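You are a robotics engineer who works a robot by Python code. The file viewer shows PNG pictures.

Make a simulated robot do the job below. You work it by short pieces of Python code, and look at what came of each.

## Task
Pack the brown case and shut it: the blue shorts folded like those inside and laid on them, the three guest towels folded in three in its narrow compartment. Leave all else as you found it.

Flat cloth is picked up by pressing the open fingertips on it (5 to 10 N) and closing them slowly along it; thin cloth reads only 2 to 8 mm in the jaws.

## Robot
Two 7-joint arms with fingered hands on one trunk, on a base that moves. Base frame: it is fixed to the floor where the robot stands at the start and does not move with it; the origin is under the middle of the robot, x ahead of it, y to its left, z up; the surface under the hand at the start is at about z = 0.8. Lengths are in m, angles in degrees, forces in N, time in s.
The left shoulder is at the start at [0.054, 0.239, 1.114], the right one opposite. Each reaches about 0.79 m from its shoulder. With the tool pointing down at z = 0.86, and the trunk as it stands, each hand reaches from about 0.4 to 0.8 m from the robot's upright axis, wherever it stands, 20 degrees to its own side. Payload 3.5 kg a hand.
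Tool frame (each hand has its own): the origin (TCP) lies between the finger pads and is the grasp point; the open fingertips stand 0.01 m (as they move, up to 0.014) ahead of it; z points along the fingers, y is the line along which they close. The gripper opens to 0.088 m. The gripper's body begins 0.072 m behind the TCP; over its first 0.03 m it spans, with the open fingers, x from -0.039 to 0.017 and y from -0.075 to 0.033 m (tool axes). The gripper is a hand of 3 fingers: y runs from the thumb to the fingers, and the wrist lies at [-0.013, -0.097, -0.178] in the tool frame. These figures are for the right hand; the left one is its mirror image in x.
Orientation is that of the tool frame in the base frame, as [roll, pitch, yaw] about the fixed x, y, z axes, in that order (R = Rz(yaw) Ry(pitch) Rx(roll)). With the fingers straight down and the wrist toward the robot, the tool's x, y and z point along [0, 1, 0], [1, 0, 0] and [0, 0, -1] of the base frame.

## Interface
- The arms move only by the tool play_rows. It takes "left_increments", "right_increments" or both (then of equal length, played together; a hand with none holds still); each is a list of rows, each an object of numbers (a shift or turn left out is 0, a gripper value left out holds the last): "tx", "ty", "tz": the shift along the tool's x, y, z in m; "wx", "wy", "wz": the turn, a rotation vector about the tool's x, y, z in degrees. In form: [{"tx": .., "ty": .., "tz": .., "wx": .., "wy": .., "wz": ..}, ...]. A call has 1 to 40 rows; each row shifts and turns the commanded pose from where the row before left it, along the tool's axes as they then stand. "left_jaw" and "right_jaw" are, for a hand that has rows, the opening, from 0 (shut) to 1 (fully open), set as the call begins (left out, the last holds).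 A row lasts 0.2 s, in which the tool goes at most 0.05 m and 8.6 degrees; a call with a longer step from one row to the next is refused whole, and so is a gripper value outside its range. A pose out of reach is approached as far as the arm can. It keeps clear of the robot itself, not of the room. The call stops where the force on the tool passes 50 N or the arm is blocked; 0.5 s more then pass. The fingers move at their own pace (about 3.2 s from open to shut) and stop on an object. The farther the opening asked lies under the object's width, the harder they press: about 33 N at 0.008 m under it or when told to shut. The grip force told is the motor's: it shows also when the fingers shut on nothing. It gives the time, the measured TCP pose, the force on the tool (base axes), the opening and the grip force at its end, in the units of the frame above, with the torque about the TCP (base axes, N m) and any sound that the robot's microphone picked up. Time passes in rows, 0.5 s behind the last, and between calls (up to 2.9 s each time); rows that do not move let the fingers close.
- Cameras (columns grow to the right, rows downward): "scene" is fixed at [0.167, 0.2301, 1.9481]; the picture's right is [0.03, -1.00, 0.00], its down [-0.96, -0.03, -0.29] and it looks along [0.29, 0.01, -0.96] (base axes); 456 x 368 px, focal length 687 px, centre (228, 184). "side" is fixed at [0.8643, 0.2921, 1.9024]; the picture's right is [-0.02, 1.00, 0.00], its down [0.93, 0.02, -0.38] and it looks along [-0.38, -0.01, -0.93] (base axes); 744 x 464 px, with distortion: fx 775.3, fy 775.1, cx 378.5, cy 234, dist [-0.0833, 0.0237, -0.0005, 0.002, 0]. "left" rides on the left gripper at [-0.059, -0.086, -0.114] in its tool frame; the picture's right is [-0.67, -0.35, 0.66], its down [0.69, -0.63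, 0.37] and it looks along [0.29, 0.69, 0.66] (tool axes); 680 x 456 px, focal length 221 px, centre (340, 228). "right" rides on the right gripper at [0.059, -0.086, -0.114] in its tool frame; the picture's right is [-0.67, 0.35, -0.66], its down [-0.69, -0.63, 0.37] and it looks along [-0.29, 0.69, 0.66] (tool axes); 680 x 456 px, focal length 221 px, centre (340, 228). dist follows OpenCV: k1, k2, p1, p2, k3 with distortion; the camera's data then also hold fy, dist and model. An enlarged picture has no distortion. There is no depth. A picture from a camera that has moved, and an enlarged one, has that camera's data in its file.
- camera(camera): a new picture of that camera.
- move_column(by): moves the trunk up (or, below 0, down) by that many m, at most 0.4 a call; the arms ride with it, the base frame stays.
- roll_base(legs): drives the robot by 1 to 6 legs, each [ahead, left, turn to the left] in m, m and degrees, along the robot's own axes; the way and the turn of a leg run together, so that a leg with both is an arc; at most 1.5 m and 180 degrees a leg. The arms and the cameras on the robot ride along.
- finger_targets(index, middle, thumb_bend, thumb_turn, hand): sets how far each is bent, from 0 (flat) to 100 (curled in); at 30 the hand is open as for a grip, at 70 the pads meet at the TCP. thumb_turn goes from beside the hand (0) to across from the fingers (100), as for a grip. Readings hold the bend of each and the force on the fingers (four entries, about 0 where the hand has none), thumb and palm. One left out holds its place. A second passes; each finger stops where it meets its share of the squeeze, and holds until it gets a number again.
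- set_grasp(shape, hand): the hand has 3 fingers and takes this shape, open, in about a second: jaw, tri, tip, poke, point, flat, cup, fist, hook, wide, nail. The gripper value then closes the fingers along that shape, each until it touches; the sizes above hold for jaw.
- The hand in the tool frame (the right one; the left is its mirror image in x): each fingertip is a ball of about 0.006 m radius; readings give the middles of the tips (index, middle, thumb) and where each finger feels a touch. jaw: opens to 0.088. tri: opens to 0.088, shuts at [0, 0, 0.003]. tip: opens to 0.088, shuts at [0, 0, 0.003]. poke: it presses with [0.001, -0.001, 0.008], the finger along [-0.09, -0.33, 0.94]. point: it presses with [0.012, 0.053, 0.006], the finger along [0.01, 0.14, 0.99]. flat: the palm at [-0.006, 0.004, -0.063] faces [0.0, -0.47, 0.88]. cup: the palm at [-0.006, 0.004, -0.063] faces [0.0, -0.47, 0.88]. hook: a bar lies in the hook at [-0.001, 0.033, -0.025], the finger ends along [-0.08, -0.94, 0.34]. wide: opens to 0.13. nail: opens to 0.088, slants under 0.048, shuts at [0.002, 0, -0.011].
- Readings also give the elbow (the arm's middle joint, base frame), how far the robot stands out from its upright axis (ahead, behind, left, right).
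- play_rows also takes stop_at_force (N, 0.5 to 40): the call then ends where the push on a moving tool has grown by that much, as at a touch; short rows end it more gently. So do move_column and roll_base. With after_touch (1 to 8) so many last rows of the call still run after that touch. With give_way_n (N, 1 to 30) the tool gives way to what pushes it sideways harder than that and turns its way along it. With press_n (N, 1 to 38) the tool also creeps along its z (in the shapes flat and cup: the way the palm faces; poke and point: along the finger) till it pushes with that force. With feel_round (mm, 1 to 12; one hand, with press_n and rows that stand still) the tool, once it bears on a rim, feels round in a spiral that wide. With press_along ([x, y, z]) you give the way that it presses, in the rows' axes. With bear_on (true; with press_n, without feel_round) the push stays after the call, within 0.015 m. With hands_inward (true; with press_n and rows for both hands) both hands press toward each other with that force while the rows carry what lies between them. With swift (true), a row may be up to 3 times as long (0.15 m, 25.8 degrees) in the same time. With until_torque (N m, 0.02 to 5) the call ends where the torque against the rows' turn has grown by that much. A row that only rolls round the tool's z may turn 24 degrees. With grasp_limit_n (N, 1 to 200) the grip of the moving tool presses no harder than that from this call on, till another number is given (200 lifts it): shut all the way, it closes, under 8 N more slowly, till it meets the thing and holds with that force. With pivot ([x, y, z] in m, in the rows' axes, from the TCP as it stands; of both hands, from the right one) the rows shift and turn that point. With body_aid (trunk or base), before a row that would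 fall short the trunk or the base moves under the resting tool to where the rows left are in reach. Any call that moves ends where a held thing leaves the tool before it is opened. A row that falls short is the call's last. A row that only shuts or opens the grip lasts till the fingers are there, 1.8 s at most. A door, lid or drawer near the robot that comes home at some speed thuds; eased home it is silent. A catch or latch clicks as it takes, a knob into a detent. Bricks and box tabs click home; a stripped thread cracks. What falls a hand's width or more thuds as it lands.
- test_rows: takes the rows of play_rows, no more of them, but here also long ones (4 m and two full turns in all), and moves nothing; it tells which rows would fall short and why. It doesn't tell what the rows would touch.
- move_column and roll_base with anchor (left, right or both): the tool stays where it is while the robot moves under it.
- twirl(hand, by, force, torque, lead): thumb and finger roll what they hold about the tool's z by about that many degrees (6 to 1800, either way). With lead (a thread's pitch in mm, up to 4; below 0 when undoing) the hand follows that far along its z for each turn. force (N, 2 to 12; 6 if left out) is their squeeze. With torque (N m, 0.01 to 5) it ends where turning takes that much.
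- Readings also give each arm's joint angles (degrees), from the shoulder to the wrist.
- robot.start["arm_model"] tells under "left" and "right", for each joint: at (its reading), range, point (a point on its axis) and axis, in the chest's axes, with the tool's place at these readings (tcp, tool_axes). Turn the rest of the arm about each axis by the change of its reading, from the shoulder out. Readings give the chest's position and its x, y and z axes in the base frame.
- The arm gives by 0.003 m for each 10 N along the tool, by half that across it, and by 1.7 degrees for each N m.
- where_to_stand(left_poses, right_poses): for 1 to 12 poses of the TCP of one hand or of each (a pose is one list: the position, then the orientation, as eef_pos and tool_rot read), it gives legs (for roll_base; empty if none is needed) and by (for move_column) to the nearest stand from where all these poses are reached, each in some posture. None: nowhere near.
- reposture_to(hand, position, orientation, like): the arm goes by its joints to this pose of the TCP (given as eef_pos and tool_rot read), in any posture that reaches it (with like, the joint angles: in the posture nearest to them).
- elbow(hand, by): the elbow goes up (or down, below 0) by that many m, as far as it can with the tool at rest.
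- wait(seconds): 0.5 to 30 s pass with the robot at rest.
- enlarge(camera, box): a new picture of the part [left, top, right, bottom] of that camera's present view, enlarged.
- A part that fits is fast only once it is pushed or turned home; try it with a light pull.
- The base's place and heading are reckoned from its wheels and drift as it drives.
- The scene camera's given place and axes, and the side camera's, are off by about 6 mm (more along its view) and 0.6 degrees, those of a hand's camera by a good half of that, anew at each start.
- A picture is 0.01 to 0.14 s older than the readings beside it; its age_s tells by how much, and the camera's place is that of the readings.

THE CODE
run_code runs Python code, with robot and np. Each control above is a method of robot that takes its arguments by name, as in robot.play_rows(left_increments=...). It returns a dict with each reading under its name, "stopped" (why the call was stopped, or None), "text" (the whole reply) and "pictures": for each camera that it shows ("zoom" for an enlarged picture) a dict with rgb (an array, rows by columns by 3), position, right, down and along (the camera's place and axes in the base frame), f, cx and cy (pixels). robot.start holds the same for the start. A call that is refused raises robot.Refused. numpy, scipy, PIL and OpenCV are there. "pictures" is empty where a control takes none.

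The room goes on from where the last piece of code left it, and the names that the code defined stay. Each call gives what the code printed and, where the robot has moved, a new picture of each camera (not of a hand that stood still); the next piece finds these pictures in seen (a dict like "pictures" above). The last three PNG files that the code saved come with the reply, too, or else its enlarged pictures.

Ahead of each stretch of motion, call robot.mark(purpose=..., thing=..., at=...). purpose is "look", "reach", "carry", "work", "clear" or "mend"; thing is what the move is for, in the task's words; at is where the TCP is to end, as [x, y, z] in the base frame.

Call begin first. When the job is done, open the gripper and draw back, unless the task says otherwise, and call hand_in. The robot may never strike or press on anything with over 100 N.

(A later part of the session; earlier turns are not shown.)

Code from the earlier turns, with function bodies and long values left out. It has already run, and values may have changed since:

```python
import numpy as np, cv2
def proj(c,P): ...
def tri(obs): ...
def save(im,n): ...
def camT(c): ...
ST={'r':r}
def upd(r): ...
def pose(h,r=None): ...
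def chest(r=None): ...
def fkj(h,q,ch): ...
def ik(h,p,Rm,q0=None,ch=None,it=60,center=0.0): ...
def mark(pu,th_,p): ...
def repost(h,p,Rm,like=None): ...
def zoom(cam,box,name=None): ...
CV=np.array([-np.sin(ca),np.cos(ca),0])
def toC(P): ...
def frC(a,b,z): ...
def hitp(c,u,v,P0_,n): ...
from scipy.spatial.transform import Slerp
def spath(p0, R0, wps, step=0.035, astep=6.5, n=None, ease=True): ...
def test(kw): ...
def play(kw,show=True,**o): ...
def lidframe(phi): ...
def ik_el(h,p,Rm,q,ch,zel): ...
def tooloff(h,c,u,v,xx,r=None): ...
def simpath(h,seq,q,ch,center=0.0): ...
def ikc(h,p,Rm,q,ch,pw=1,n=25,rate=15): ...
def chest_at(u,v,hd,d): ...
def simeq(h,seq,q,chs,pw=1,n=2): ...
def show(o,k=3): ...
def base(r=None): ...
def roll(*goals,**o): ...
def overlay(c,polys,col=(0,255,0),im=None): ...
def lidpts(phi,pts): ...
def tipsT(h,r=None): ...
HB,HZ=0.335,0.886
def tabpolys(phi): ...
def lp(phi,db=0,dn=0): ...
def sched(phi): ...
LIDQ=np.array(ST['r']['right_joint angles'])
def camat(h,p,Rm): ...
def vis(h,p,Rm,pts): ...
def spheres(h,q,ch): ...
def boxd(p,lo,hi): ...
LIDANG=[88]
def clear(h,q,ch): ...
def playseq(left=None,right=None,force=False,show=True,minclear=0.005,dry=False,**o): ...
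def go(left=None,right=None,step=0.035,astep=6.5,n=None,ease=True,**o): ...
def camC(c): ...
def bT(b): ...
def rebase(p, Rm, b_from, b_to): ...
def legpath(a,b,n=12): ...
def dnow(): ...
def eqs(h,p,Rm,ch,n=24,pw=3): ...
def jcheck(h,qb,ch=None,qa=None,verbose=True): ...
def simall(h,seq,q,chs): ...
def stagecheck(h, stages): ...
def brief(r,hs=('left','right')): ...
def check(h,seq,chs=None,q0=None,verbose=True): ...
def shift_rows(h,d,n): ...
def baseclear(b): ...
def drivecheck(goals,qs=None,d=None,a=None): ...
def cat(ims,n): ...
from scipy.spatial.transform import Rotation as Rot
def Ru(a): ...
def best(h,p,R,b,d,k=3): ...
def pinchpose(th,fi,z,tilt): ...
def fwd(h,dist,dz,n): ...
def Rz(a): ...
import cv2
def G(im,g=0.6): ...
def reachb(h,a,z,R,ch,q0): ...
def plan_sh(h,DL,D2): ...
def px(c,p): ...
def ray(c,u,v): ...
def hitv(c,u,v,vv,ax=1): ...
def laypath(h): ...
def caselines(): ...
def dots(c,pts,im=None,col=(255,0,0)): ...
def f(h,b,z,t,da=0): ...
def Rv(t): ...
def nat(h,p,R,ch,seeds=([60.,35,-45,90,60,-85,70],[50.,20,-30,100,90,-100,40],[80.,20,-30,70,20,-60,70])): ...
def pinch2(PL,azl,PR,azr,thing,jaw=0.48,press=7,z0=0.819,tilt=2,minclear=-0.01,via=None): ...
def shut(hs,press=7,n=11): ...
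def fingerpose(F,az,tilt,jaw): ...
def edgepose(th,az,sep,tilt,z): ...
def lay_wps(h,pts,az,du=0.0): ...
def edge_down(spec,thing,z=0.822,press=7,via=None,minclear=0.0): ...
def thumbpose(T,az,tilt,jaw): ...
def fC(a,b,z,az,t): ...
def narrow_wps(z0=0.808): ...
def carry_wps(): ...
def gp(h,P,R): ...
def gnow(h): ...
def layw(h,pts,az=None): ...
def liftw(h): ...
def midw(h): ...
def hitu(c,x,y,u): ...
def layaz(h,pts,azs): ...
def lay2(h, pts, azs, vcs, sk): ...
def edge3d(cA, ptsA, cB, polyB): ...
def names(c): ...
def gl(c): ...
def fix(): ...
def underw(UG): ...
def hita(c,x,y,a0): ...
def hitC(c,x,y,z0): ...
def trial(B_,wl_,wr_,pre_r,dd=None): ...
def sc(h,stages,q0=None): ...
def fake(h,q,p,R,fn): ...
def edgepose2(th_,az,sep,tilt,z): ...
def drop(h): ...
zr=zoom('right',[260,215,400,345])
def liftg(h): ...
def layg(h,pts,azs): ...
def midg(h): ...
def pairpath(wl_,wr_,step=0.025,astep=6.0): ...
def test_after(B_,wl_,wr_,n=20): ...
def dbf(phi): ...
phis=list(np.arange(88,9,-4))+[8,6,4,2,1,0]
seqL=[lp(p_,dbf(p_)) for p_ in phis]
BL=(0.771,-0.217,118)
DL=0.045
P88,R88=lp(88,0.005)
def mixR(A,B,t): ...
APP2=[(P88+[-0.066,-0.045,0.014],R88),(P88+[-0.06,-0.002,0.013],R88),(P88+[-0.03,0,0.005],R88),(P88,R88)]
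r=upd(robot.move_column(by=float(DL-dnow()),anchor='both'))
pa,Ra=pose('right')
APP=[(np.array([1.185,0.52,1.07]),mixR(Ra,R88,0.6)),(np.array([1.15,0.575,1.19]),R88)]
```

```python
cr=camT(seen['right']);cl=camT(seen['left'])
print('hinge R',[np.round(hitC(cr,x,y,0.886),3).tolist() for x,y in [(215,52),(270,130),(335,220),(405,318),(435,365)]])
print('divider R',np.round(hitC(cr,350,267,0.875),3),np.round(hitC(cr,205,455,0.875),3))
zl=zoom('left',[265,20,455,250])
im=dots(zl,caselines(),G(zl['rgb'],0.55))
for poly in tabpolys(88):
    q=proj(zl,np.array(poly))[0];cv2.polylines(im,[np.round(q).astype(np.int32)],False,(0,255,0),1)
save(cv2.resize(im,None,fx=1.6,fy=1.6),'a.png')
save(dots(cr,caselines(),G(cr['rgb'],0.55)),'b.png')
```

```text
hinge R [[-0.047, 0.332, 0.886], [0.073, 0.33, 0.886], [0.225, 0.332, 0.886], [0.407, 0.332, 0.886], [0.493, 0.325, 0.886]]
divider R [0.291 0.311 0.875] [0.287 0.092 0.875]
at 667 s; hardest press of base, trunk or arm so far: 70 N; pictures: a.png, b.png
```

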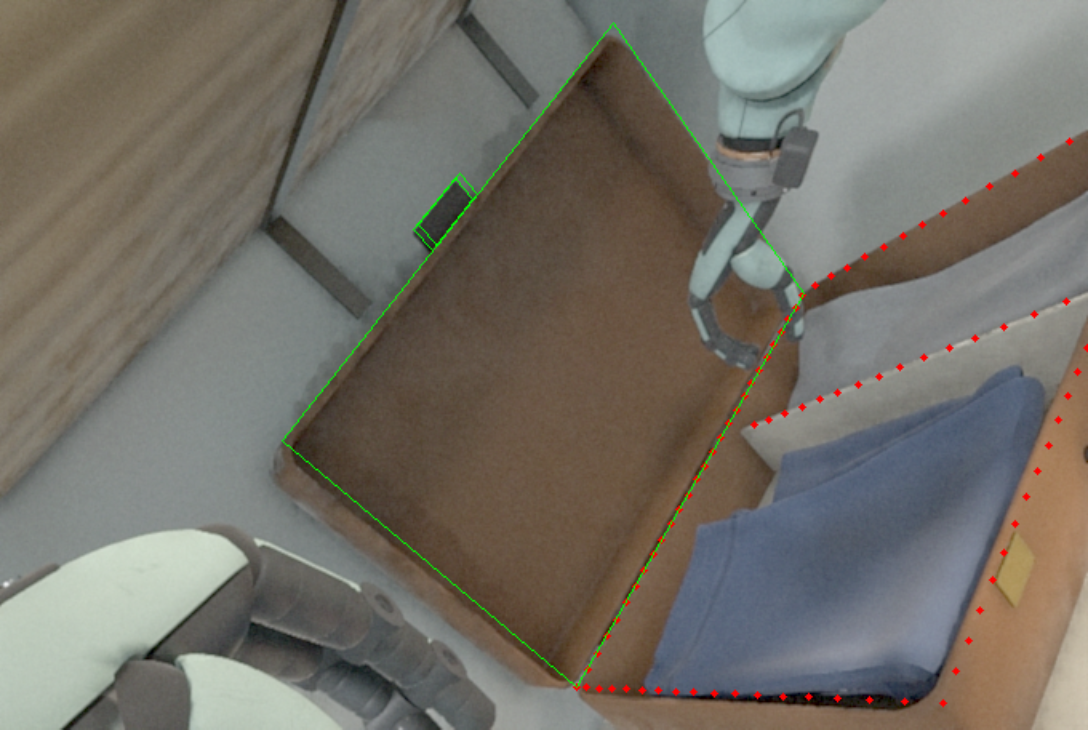

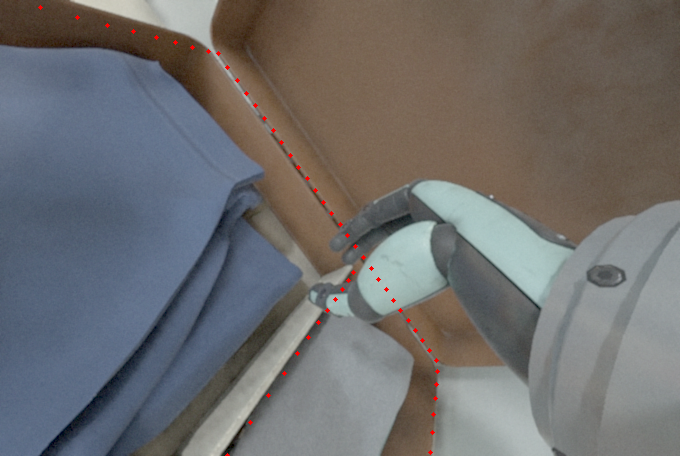

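```python
APPx=APP+[(P88+[-0.068,-0.05,0.008],R88)]
mark('reach','lid of the brown case',P88)
r=go(right=APPx,step=0.028,right_jaw=0.42,minclear=0.0)
def overlay_tab(c,phi,gam=0.55):
    im=np.ascontiguousarray(G(c['rgb'],gam)).astype(np.uint8).copy()
    for poly in tabpolys(phi):
        poly=np.array(poly);pp=np.concatenate([np.linspace(a,b,12) for a,b in zip(poly[:-1],poly[1:])])
        q,Z=proj(c,pp);q=q[(Z>0.02)&(np.abs(q).max(1)<5000)]
        for x,y in q: cv2.circle(im,(int(round(x)),int(round(y))),1,(0,255,0),-1)
    return im
zr=zoom('right',[250,130,470,330]);zl=zoom('left',[285,35,405,135])
cat([overlay_tab(zr,88),overlay_tab(zl,88)],'a.png')
```

```text
CHECK right 17 (-0.015, 'fore-shelf', 16, 2) q [ 58.  80. -24.  69.  28. -71.   6.] elbz [1.11, 1.16, 1.32, 1.17] err [0.0, 0.0, 0.0, 0.0]
Traceback (most recent call last):
  File "code332", line 3, in <module>
    r=go(right=APPx,step=0.028,right_jaw=0.42,minclear=0.0)
  File "code46", line 30, in go
    return playseq(**seqs,**o)
  File "code46", line 16, in playseq
    if d<minclear and not dry: raise RuntimeError('clearance %s %.3f'%(h,d))
                               ^^^^^^^^^^^^^^^^^^^^^^^^^^^^^^^^^^^^^^^^^^^^^
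RuntimeError: clearance right -0.015
at 667 s; hardest press of base, trunk or arm so far: 70 N; pictures: none, as the robot has not moved
```

```python
sq=spath(*pose('right'),APPx,0.028)
outs=simall('right',sq,np.array(ST['r']['right_joint angles'],float),chest())
for k in (2,3): print(k,[(np.round(x[0]).astype(int).tolist(),round(float(x[3][3][2]),2)) for x in outs[k][::2]])
mark('reach','lid of the brown case',P88)
W1=[(np.array([1.185,0.52,1.06]),mixR(Ra,R88,0.62)),(np.array([1.16,0.555,1.14]),mixR(Ra,R88,0.95))]
r=go(right=W1,step=0.028,right_jaw=0.42)
sc('right',[('rows',[(np.array([1.15,0.585,1.2]),R88),(P88+[-0.068,-0.05,0.008],R88)]),('rows',APP2[1:])])
```

```text
2 [([0, 91, 2, 63, 112, -50, -1], 1.16), ([-7, 97, 1, 71, 103, -42, 7], 1.19), ([-19, 107, 5, 79, 86, -34, 24], 1.24), ([-24, 107, 14, 86, 65, -45, 40], 1.24), ([-24, 114, 13, 90, 53, -54, 52], 1.27), ([-30, 126, 13, 88, 50, -57, 58], 1.31), ([-36, 135, 15, 81, 47, -58, 59], 1.32), ([-40, 140, 16, 71, 51, -52, 53], 1.33), ([-46, 145, 17, 59, 58, -44, 45], 1.32)]
3 [([0, 90, 3, 63, 111, -51, -1], 1.16), ([-6, 95, 5, 71, 100, -45, 8], 1.18), ([-14, 100, 8, 79, 83, -42, 23], 1.21), ([-15, 103, 10, 86, 65, -49, 37], 1.22), ([2, 105, -4, 92, 53, -60, 44], 1.23), ([24, 95, -12, 92, 44, -75, 34], 1.19), ([38, 89, -18, 87, 33, -77, 23], 1.17), ([48, 84, -21, 79, 30, -75, 14], 1.17), ([58, 80, -24, 69, 28, -71, 6], 1.17)]
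CHECK right 13 (0.043, 'fore-shelf', 12, 2) q [ 27.  91. -16.  91.  33. -76.  32.] elbz [1.03, 1.14, 1.31, 1.17] err [0.0, 0.0, 0.0, 0.0]
t 670.1 stopped: None | base [  0.775  -0.216 117.8  ]
  right [1.159 0.555 1.141] z [ 0.86  0.42 -0.28] y [-0.39  0.91  0.16] F [ 0.9  0.1 -1.5] gap 0.0349 grip 0.0 q [-35. 131.  12.  86.  42. -60.  66.] elb [1.12 0.14 1.31]
[4, 8] CHECK right 8 (-0.012, 'fore-shelf', 3, 2) q [-64. 145.  20.  36.  61. -23.  35.] elbz [1.28, 1.28, 1.28, 1.28] err [0.028, 0.028, 0.028, 0.028]
      [[-64.0, 145.0, 20.0, 36.0, 61.0, -23.0, 35.0], [-64.0, 145.0, 20.0, 36.0, 61.0, -23.0, 35.0], [-64.0, 145.0, 20.0, 36.0, 61.0, -23.0, 35.0], [-64.0, 145.0, 20.0, 36.0, 61.0, -23.0, 35.0]]
at 670 s; hardest press of base, trunk or arm so far: 70 N; pictures: scene, right, side
```

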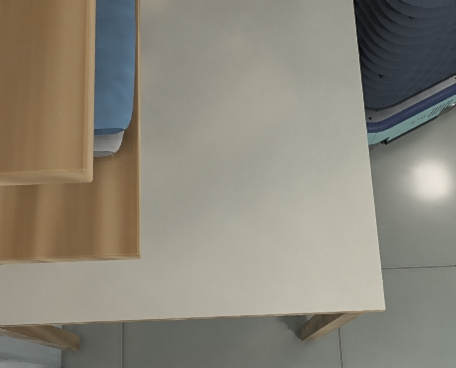

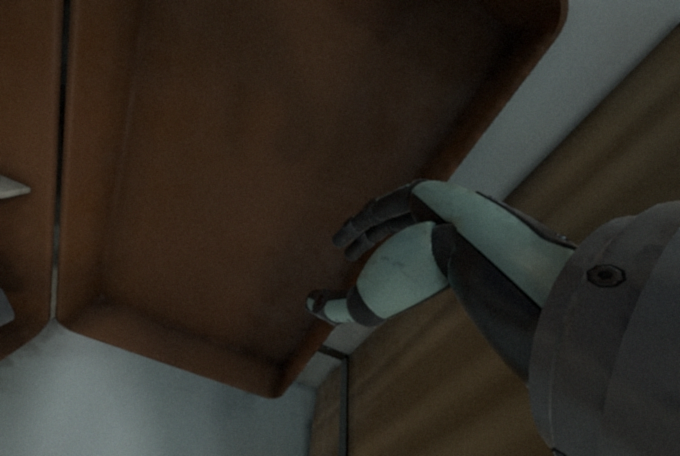

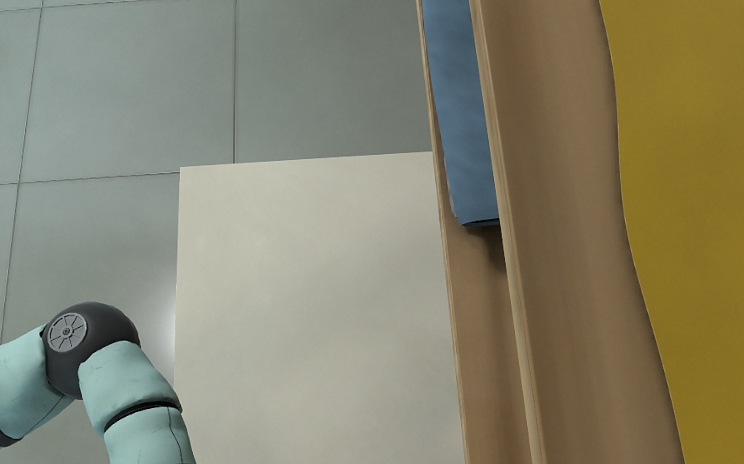

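```python
PQ=(np.array([1.15,0.575,1.18]),R88)
q_,e_,ea_,pts_=ik('right',*PQ,np.array([38,78,-4,84,24,-75,10.]),chest(),center=0.0);print(np.round(q_),e_,pts_[3]);print(jcheck('right',q_))
fake('right',q_,*PQ,lambda:sc('right',[('rows',[(P88+[-0.068,-0.05,0.008],R88)]),('rows',APP2[1:]),('seq',seqL)]))
```

```text
[ 34.  78.  -3.  86.  25. -78.  11.] 1.095644434135849e-05 [1.164 0.173 1.117]
    [1.162 0.554 1.142] [ 0.86  0.42 -0.28] elb [1.127 0.144 1.312] wr [1.05  0.391 1.187] 0.044 fore-shelf
    [1.204 0.545 1.181] [ 0.89  0.39 -0.23] elb [1.165 0.123 1.297] wr [1.083 0.385 1.214] 0.045 fore-shelf
    [1.235 0.536 1.197] [ 0.91  0.36 -0.2 ] elb [1.194 0.11  1.267] wr [1.107 0.381 1.224] 0.046 fore-shelf
    [1.247 0.533 1.195] [ 0.92  0.34 -0.2 ] elb [1.21  0.11  1.228] wr [1.116 0.381 1.222] 0.057 fore-shelf
    [1.238 0.54  1.185] [ 0.92  0.34 -0.21] elb [1.211 0.122 1.186] wr [1.108 0.388 1.215] 0.064 flange-br1
    [1.205 0.556 1.177] [ 0.9   0.37 -0.22] elb [1.196 0.144 1.147] wr [1.081 0.399 1.21 ] 0.07 wrist-shelf
    [1.15  0.575 1.18 ] [ 0.88  0.43 -0.21] elb [1.164 0.173 1.117] wr [1.036 0.411 1.215] 0.065 wrist-shelf
(np.float64(0.043154243163844044), 'fore-shelf')
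[3, 7, 33] CHECK right 33 (0.002, 'palm-lid', 6, 0) q [-45.  47.  27.  93.   7.  47.   9.] elbz [1.03, 0.98, 1.04, 1.04] err [0.0, 0.0, 0.0, 0.0]
      [[-43.0, 44.0, 29.0, 93.0, 1.0, 46.0, 15.0], [-37.0, 34.0, 39.0, 94.0, -26.0, 46.0, 34.0], [-45.0, 47.0, 27.0, 93.0, 8.0, 47.0, 9.0], [-45.0, 47.0, 27.0, 93.0, 7.0, 47.0, 9.0]]
at 670 s; hardest press of base, trunk or arm so far: 70 N; pictures: none, as the robot has not moved
```

```python
mark('reach','lid of the brown case',P88)
r=repost('right',*PQ,like=q_);brief(r,['right'])
assert r['right_joint angles'][0]>15 and r['right_elbow'][2]<1.2
r=go(right=[(P88+[-0.068,-0.05,0.008],R88)],step=0.022)
def overlay_tab(c,phi,gam=0.55):
    im=np.ascontiguousarray(G(c['rgb'],gam)).astype(np.uint8).copy()
    for poly in tabpolys(phi):
        poly=np.array(poly);pp=np.concatenate([np.linspace(a,b,12) for a,b in zip(poly[:-1],poly[1:])])
        q,Z=proj(c,pp);q=q[(Z>0.02)&(np.abs(q).max(1)<5000)]
        for x,y in q: cv2.circle(im,(int(round(x)),int(round(y))),1,(0,255,0),-1)
    return im
zr=zoom('right',[250,130,470,330]);zl=zoom('left',[285,35,405,135])
cat([overlay_tab(zr,88,0.45),overlay_tab(zl,88)],'a.png')
```

```text
t 672.4 stopped: None | base [  0.775  -0.216 117.8  ]
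  right [1.15  0.575 1.18 ] z [ 0.88  0.43 -0.21] y [-0.4   0.9   0.16] F [-0.6  0.9 -0.3] gap 0.0349 grip 0.0 q [ 36.  87. -16.  86.  30. -76.  22.] elb [1.17 0.16 1.16]
CHECK right 4 (0.01, 'wrist-shelf', 3, 3) q [ 57.  79. -22.  69.  28. -71.   5.] elbz [1.11, 1.17, 1.17, 1.17] err [0.0, 0.0, 0.0, 0.0]
t 673.6 stopped: None | base [  0.775  -0.216 117.8  ]
  right [1.146 0.618 1.236] z [ 0.88  0.43 -0.21] y [-0.4   0.9   0.15] F [-1.3  2.1 -1.3] gap 0.0349 grip 0.0 q [ 57.  80. -22.  70.  28. -71.   5.] elb [1.13 0.2  1.17]
at 674 s; hardest press of base, trunk or arm so far: 70 N; pictures: scene, right, side, a.png
```

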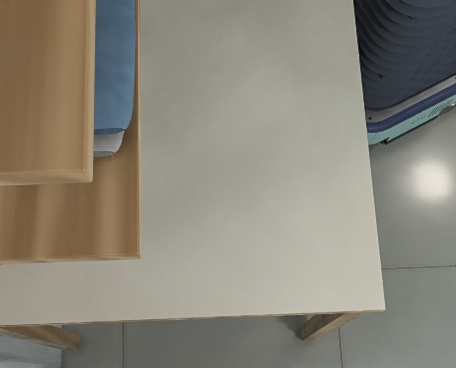

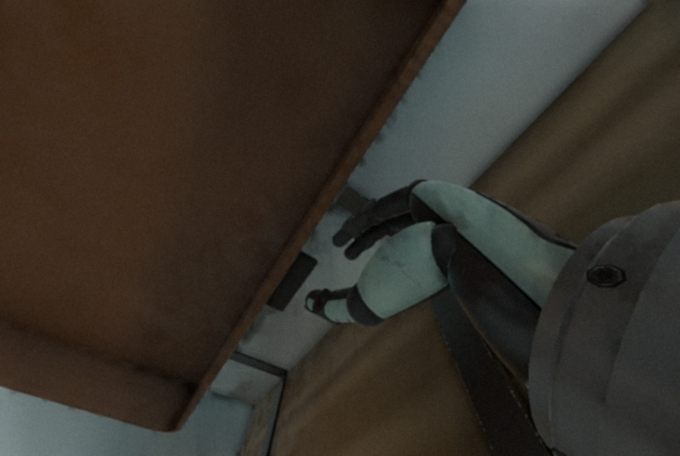

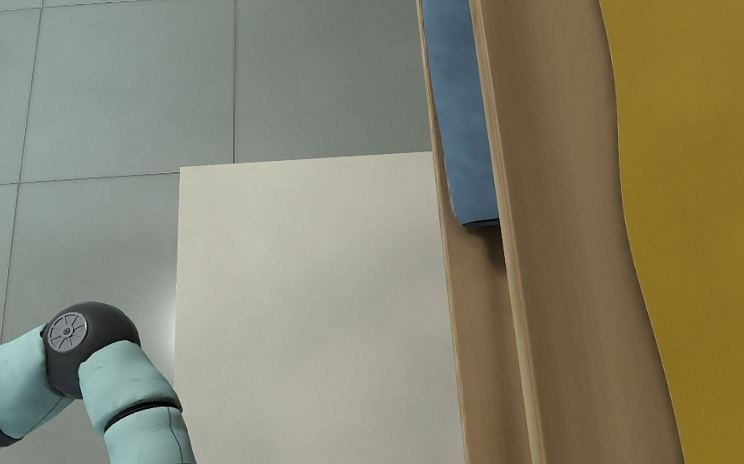

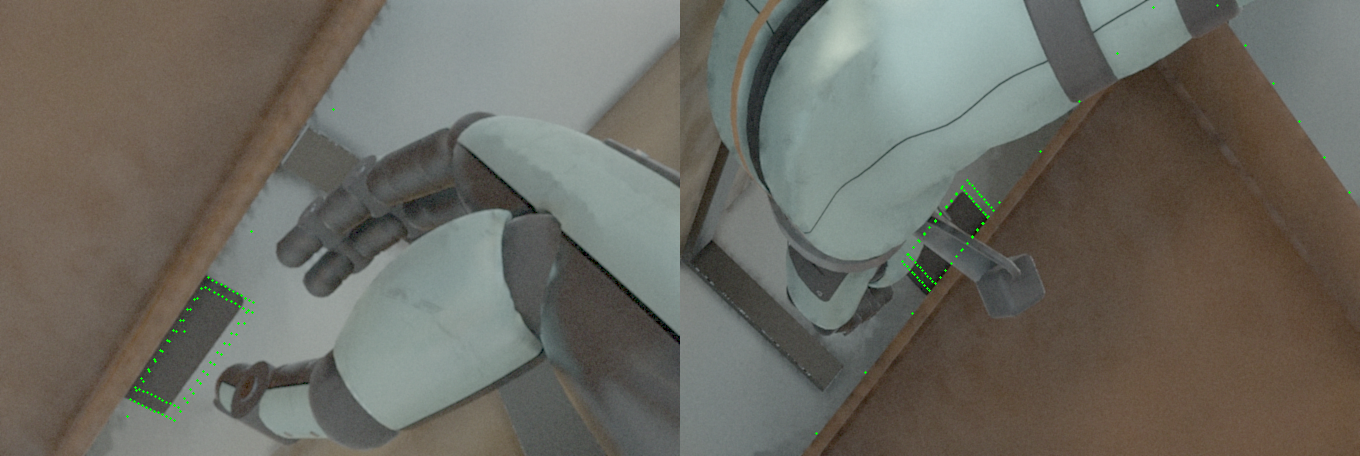

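```python
def toL(P,phi=88):
    o,M=lidframe(phi);x=M.T@(np.array(P)-o);return np.round([x[0],x[1]+HB,x[2]],4)
P1,e1=tri([(zr,166,415),(zl,281,189)]);print('right top corner',toL(P1),e1)
def hitL(c,x,y,n0,phi=88):
    o,M=lidframe(phi);oc=M.T@(c['position']-o);d=M.T@ray(c,x,y);p=oc+d*(n0-oc[2])/d[2];return np.round([p[0],p[1]+HB,p[2]],4)
for n0 in (0.015,0.022,0.029):
    print(n0,'R',hitL(zr,244,298,n0),hitL(zr,166,415,n0),'L',hitL(zl,281,189,n0))
print('rim outer edge n=0',hitL(zr,330,85,0.0),hitL(zr,240,222,0.0),hitL(zr,125,395,0.0))
print([toL(t_) for t_ in tipsT('right')], toL(P88))
```

```text
right top corner [ 0.264 -0.021  0.027] [0.003 0.003]
0.015 R [ 0.185 -0.015  0.015] [ 0.256 -0.017  0.015] L [ 0.249 -0.021  0.015]
0.022 R [ 0.189 -0.017  0.022] [ 0.263 -0.019  0.022] L [ 0.256 -0.022  0.022]
0.029 R [ 0.193 -0.018  0.029] [ 0.27  -0.02   0.029] L [ 0.262 -0.022  0.029]
rim outer edge n=0 [0.097 0.005 0.   ] [0.151 0.005 0.   ] [0.241 0.005 0.   ]
[array([ 0.148, -0.014, -0.008]), array([ 0.153, -0.027, -0.007]), array([ 0.171, -0.012, -0.051])] [ 0.223 -0.006  0.022]
at 674 s; hardest press of base, trunk or arm so far: 70 N; pictures: none, as the robot has not moved
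```

```python
P88,R88=lp(88,0.004,0.001)
w=[(P88+[-0.062,-0.003,0.009],R88),(P88+[-0.03,0,0.004],R88),(P88,R88)]
mark('reach','lid of the brown case',P88)
r=go(right=w,step=0.012,minclear=-0.01,stop_at_force=10)
print([toL(t_) for t_ in tipsT('right')])
zr=zoom('right',[260,190,420,340]);cat([overlay_tab(zr,88,0.45)],'a.png')
```

```text
CHECK right 11 (0.002, 'palm-lid', 10, 0) q [ 71.  74. -29.  38.  21. -44. -11.] elbz [1.16, 1.19, 1.19, 1.19] err [0.0, 0.0, 0.0, 0.0]
t 679.2 stopped: None | base [  0.775  -0.216 117.8  ]
  right [1.214 0.669 1.228] z [ 0.88  0.43 -0.21] y [-0.4   0.9   0.15] F [-1.3  1.2  0.7] gap 0.0349 grip 0.1 q [ 71.  74. -29.  38.  21. -44. -12.] elb [1.09 0.22 1.19]
[array([ 0.214, -0.005,  0.045]), array([ 0.219, -0.018,  0.046]), array([ 0.236, -0.003,  0.002])]
at 679 s; hardest press of base, trunk or arm so far: 70 N; pictures: scene, right, side, a.png
```

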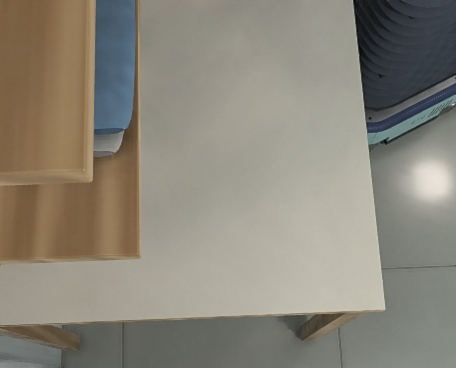

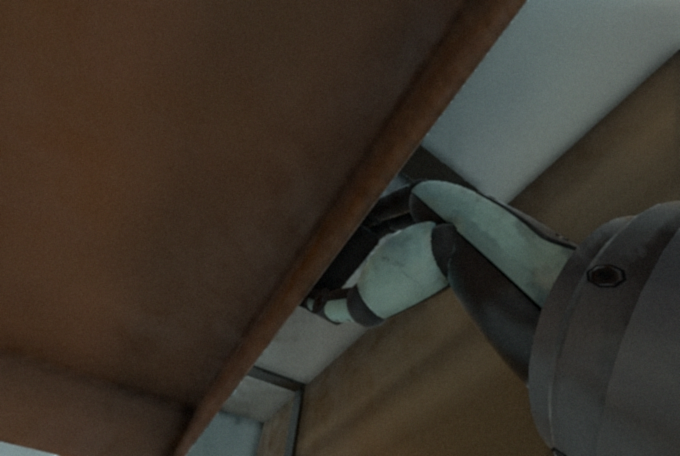

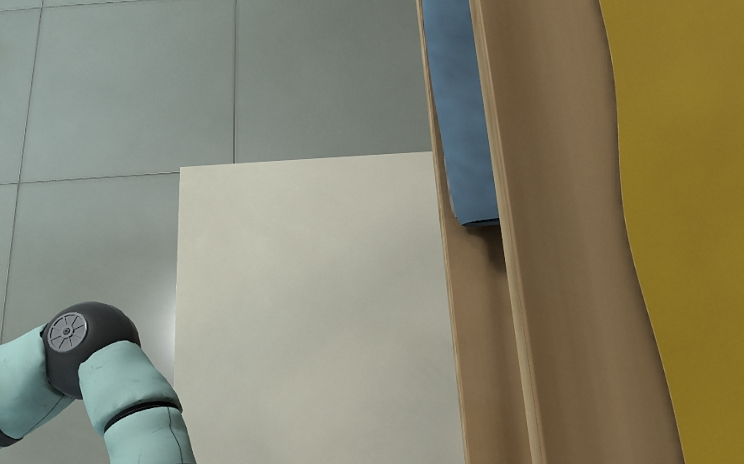

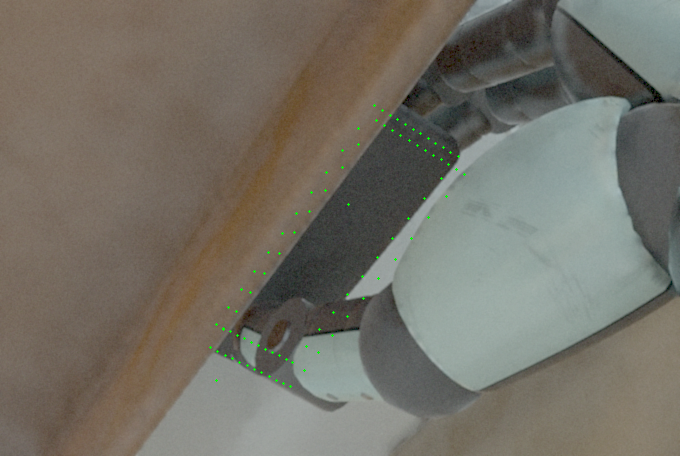

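```python
LIDANG[0]=None
def dbf(phi): return float(np.interp(phi,[15,50,70],[-0.002,0.0,0.004]))
mark('work','lid of the brown case',lp(60,dbf(60))[0])
r=play({'right_increments':[dict(tx=0.0)]*2},right_jaw=0.26)
ph=[87.3,86,84.3,82.3,80,77.5,75,72.5,70,67.5,65,62.7,61,60]
r=playseq(right=[lp(p_,dbf(p_),0.0) for p_ in ph],minclear=-0.01)
print(r['right_finger forces'],[toL(t_,60) for t_ in tipsT('right')])
zr=zoom('right',[260,190,420,340]);zl=zoom('left',[290,30,520,260]);cat([overlay_tab(zr,60,0.45),overlay_tab(zl,60)],'a.png')
```

```text
t 680.5 stopped: None | base [  0.775  -0.216 117.8  ]
  right [1.214 0.669 1.228] z [ 0.88  0.42 -0.21] y [-0.4   0.9   0.15] F [-0.8  0.7  0.5] gap 0.0218 grip 0.1 q [ 71.  74. -29.  38.  21. -44. -12.] elb [1.09 0.23 1.19]
CHECK right 14 (0.009, 'wrist-br1', 0, 0) q [ -5.  85.  31. 100.  33. -74.  40.] elbz [1.01, 1.1, 1.15, 1.14] err [0.0, 0.0, 0.0, 0.0]
t 684.4 stopped: None | base [  0.775  -0.216 117.8  ]
  right [1.206 0.504 1.196] z [ 0.74  0.5  -0.45] y [-0.24  0.82  0.52] F [-1.3  2.5  0.9] gap 0.0191 grip 0.0 q [-10.  88.  33.  99.  33. -73.  44.] elb [1.23 0.08 1.16]
[0.4, 0.0, 0.0, 0.0, 0.0, 0.0] [array([ 0.218, -0.006,  0.038]), array([ 0.226, -0.016,  0.041]), array([ 0.229, -0.008,  0.005])]
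at 684 s; hardest press of base, trunk or arm so far: 70 N; pictures: scene, right, side, a.png
```

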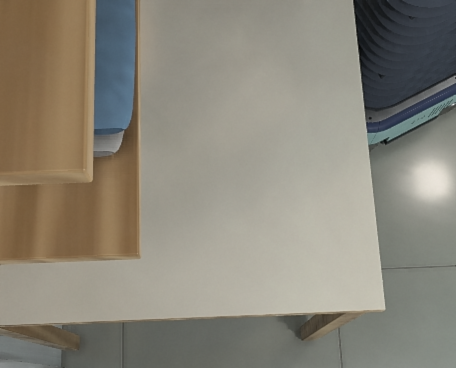

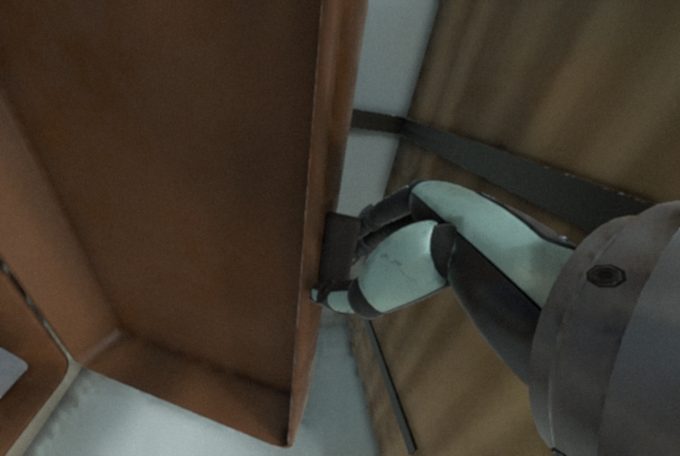

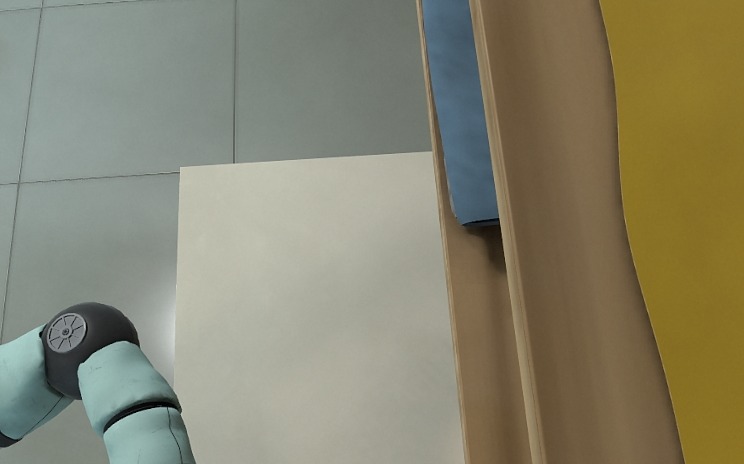

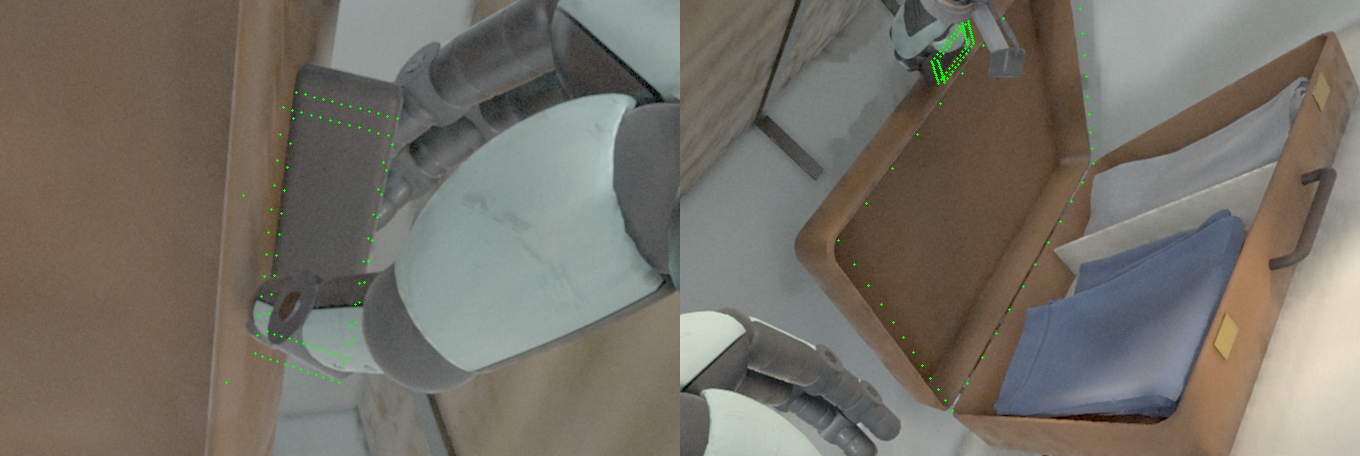

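```python
ph=[59,57.3,55,52.5,50,47,44,41,38,35,32,29,26,23,20,17.3,14.8,12.6,11,10]
mark('work','lid of the brown case',lp(0,dbf(0))[0])
r=playseq(right=[lp(p_,dbf(p_),0.0) for p_ in ph],minclear=0.0)
print(r['right_finger forces'],[toL(t_,10) for t_ in tipsT('right')])
zr=zoom('right',[260,190,420,340]);zl=zoom('left',[350,30,600,280]);cat([overlay_tab(zr,10,0.5),overlay_tab(zl,10)],'a.png')
```

```text
CHECK right 20 (-0.012, 'elbow-side', 19, 1) q [-41.  36.  37. 105.  11.  36.   4.] elbz [0.99, 0.86, 0.99, 1.0] err [0.0, 0.0, 0.0, 0.0]
Traceback (most recent call last):
  File "code339", line 3, in <module>
    r=playseq(right=[lp(p_,dbf(p_),0.0) for p_ in ph],minclear=0.0)
  File "code46", line 16, in playseq
    if d<minclear and not dry: raise RuntimeError('clearance %s %.3f'%(h,d))
                               ^^^^^^^^^^^^^^^^^^^^^^^^^^^^^^^^^^^^^^^^^^^^^
RuntimeError: clearance right -0.012
at 684 s; hardest press of base, trunk or arm so far: 70 N; pictures: none, as the robot has not moved
```

```python
ph=[59,57.3,55,52.5,50,47,44,41,38,35,32,29,26.3,24,22.5,22]
mark('work','lid of the brown case',lp(0,dbf(0))[0])
r=playseq(right=[lp(p_,dbf(p_),0.0) for p_ in ph],minclear=0.0)
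print(r['right_finger forces'],[toL(t_,22) for t_ in tipsT('right')])
zr=zoom('right',[260,190,420,340]);zl=zoom('left',[350,30,600,280]);cat([overlay_tab(zr,22,0.5),overlay_tab(zl,22)],'a.png')
ph2=[21.3,20,18,16,14,12,10,8,6.5,5,4,3,2.2,1.5,1,0.6,0.3,0]
sc('right',[('seq',[lp(p_,dbf(p_),0.0) for p_ in ph2])])
```

```text
CHECK right 16 (0.016, 'elbow-side', 15, 1) q [-41.  39.  46. 116.  27.   9.   8.] elbz [1.01, 0.89, 1.01, 1.01] err [0.0, 0.0, 0.0, 0.0]
t 688.6 stopped: None | base [  0.775  -0.216 117.8  ]
  right [1.2   0.342 1.039] z [ 0.09  0.92 -0.38] y [-0.35  0.38  0.86] F [-0.8 -0.9  0.2] gap 0.0227 grip 0.0 q [-40.  38.  47. 116.  16.   8.  19.] elb [ 1.22 -0.15  1.01]
[0.1, 0.0, 0.0, 0.0, 2.1, 0.0] [array([ 0.214, -0.012,  0.037]), array([ 0.227, -0.013,  0.042]), array([ 0.231, -0.013,  0.005])]
[18] CHECK right 18 (0.028, 'cam-table', 14, 1) q [-41.  40.  33.  94. -10.  45.  23.] elbz [1.03, 0.94, 1.03, 1.01] err [0.0, 0.0, 0.0, 0.0]
      [[-44.0, 44.0, 29.0, 94.0, 1.0, 46.0, 14.0], [-29.0, 26.0, 48.0, 94.0, -49.0, 52.0, 49.0], [-43.0, 44.0, 30.0, 94.0, -0.0, 46.0, 15.0], [-41.0, 40.0, 33.0, 94.0, -10.0, 45.0, 23.0]]
at 689 s; hardest press of base, trunk or arm so far: 70 N; pictures: scene, right, side, a.png
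```

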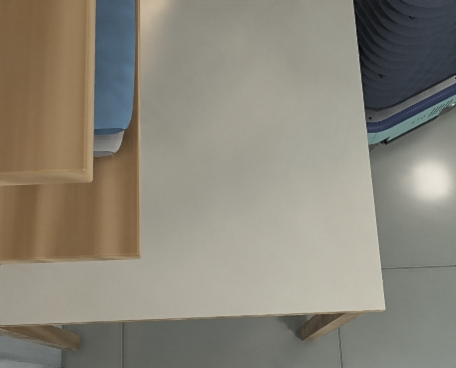

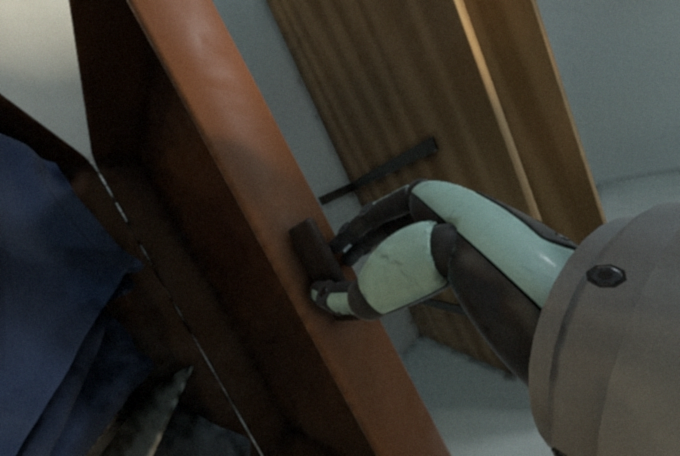

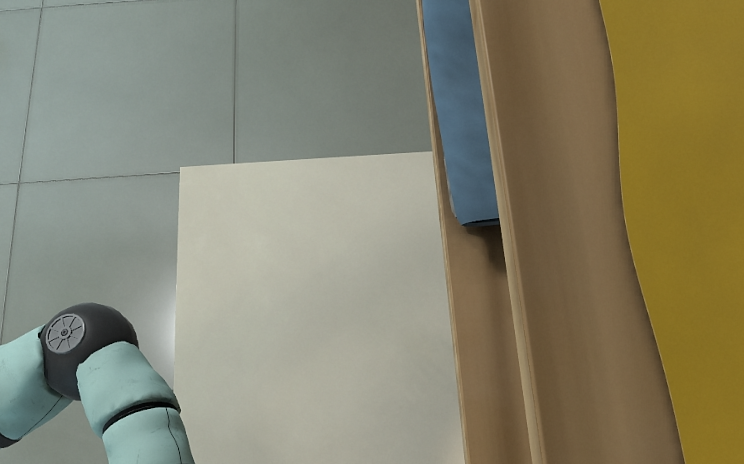

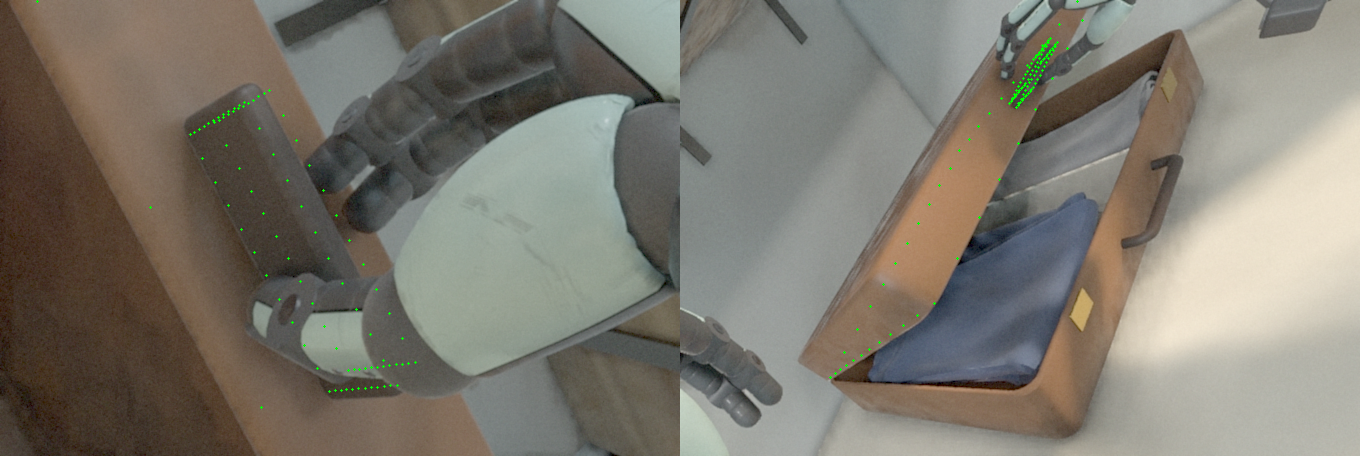

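```python
mark('work','lid of the brown case',lp(0,dbf(0))[0])
r=playseq(right=[lp(p_,dbf(p_)+0.001,0.0) for p_ in ph2],minclear=0.0)
print(r['right_finger forces'],[toL(t_,0) for t_ in tipsT('right')]);print(r['text'][-200:])
zr=zoom('right',[240,170,440,360]);zl=zoom('left',[350,30,600,280]);cat([overlay_tab(zr,0,0.5),G(zl['rgb'],0.55)],'a.png')
```

```text
CHECK right 18 (0.028, 'cam-table', 14, 0) q [-41.  39.  34.  95. -10.  45.  23.] elbz [1.03, 0.94, 1.03, 1.01] err [0.0, 0.0, 0.0, 0.0]
t 692.6 stopped: None | base [  0.775  -0.216 117.8  ]
  right [1.2   0.299 0.911] z [-0.17  0.87 -0.47] y [-0.45  0.35  0.82] F [-0.7 -5.7  1.6] gap 0.0216 grip 0.1 q [-44.  43.  31.  95.  -0.  46.  15.] elb [ 1.23 -0.15  1.03]
[0.1, 9.8, 0.0, 0.1, 1.7, 0.0] [array([ 0.213, -0.017,  0.037]), array([ 0.226, -0.013,  0.041]), array([ 0.235, -0.027,  0.012])]

chest position: [1.0865, -0.1655, 1.1607]
chest axes: [[-0.5296, 0.839, -0.125], [-0.8457, -0.5337, 0.0008], [-0.066, 0.1061, 0.9922]]
hardest press of base, trunk or arm so far: 70 N
stops so far: 3
at 693 s; hardest press of base, trunk or arm so far: 70 N; pictures: scene, right, side, a.png
```

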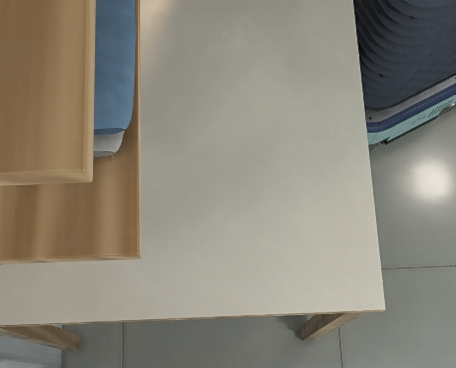

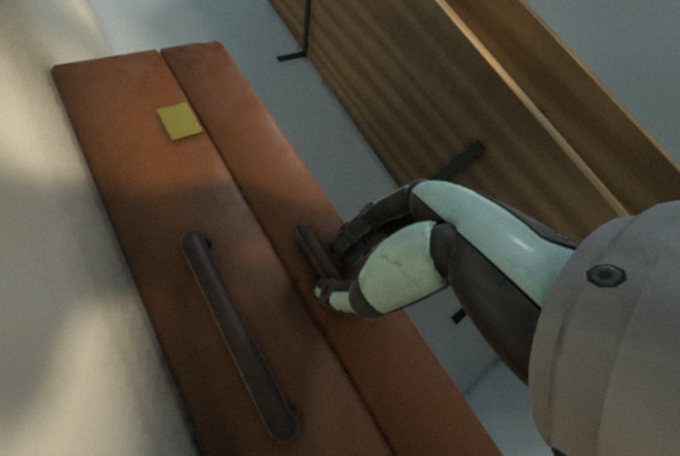

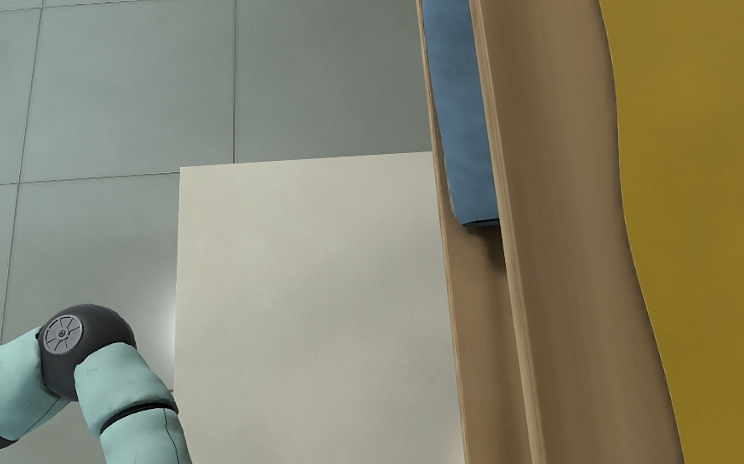

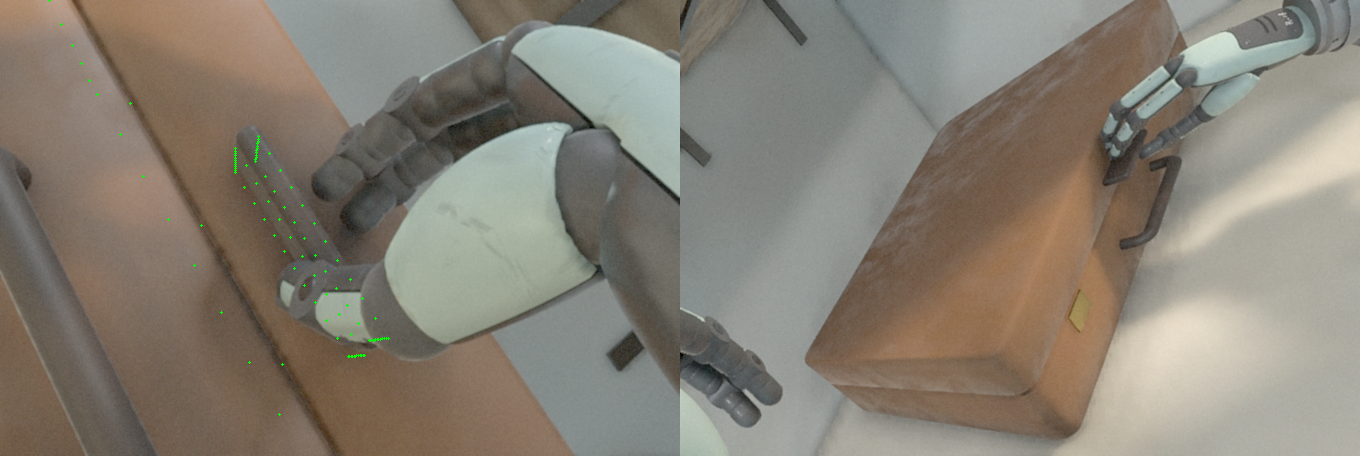

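```python
pr,Rr=pose('right')
w=[(pr-0.025*CV+[0,0,-0.001],Rr),(pr-0.10*CV+[0,0,0.035],Rr)]
mark('clear','lid of the brown case',w[-1][0])
r=go(right=w,step=0.018,right_jaw=0.6,minclear=0.0)
cr=camT(robot.camera(camera='right')['pictures']['right'])
zr=zoom('right',[120,60,440,380]);zl=zoom('left',[350,30,600,280])
cat([dots(zr,caselines(),G(zr['rgb'],0.55)),dots(zl,caselines(),G(zl['rgb'],0.55))],'a.png')
q=px(cr,frC(0.08,0,0.886));z1=zoom('right',[q[0]-35,q[1]-30,q[0]+35,q[1]+30])
cl=camT(robot.camera(camera='left')['pictures']['left']);q=px(cl,frC(-0.046,0.03,0.886));z2=zoom('left',[q[0]-50,q[1]-35,q[0]+40,q[1]+35])
cat([G(z1['rgb'],0.55),G(z2['rgb'],0.55)],'b.png')
```

```text
CHECK right 7 (0.045, 'cam-table', 1, 0) q [-59.  29.  38. 110.  -9.  50.  20.] elbz [1.07, 0.96, 1.08, 1.06] err [0.0, 0.0, 0.0, 0.0]
t 695.0 stopped: None | base [  0.775  -0.216 117.8  ]
  right [1.195 0.204 0.945] z [-0.17  0.86 -0.47] y [-0.46  0.36  0.82] F [0.8 2.2 2.2] gap 0.0523 grip 0.1 q [-61.  34.  36. 110.  -1.  51.  14.] elb [ 1.21 -0.23  1.08]
at 695 s; hardest press of base, trunk or arm so far: 70 N; pictures: scene, right, side, a.png, b.png
```

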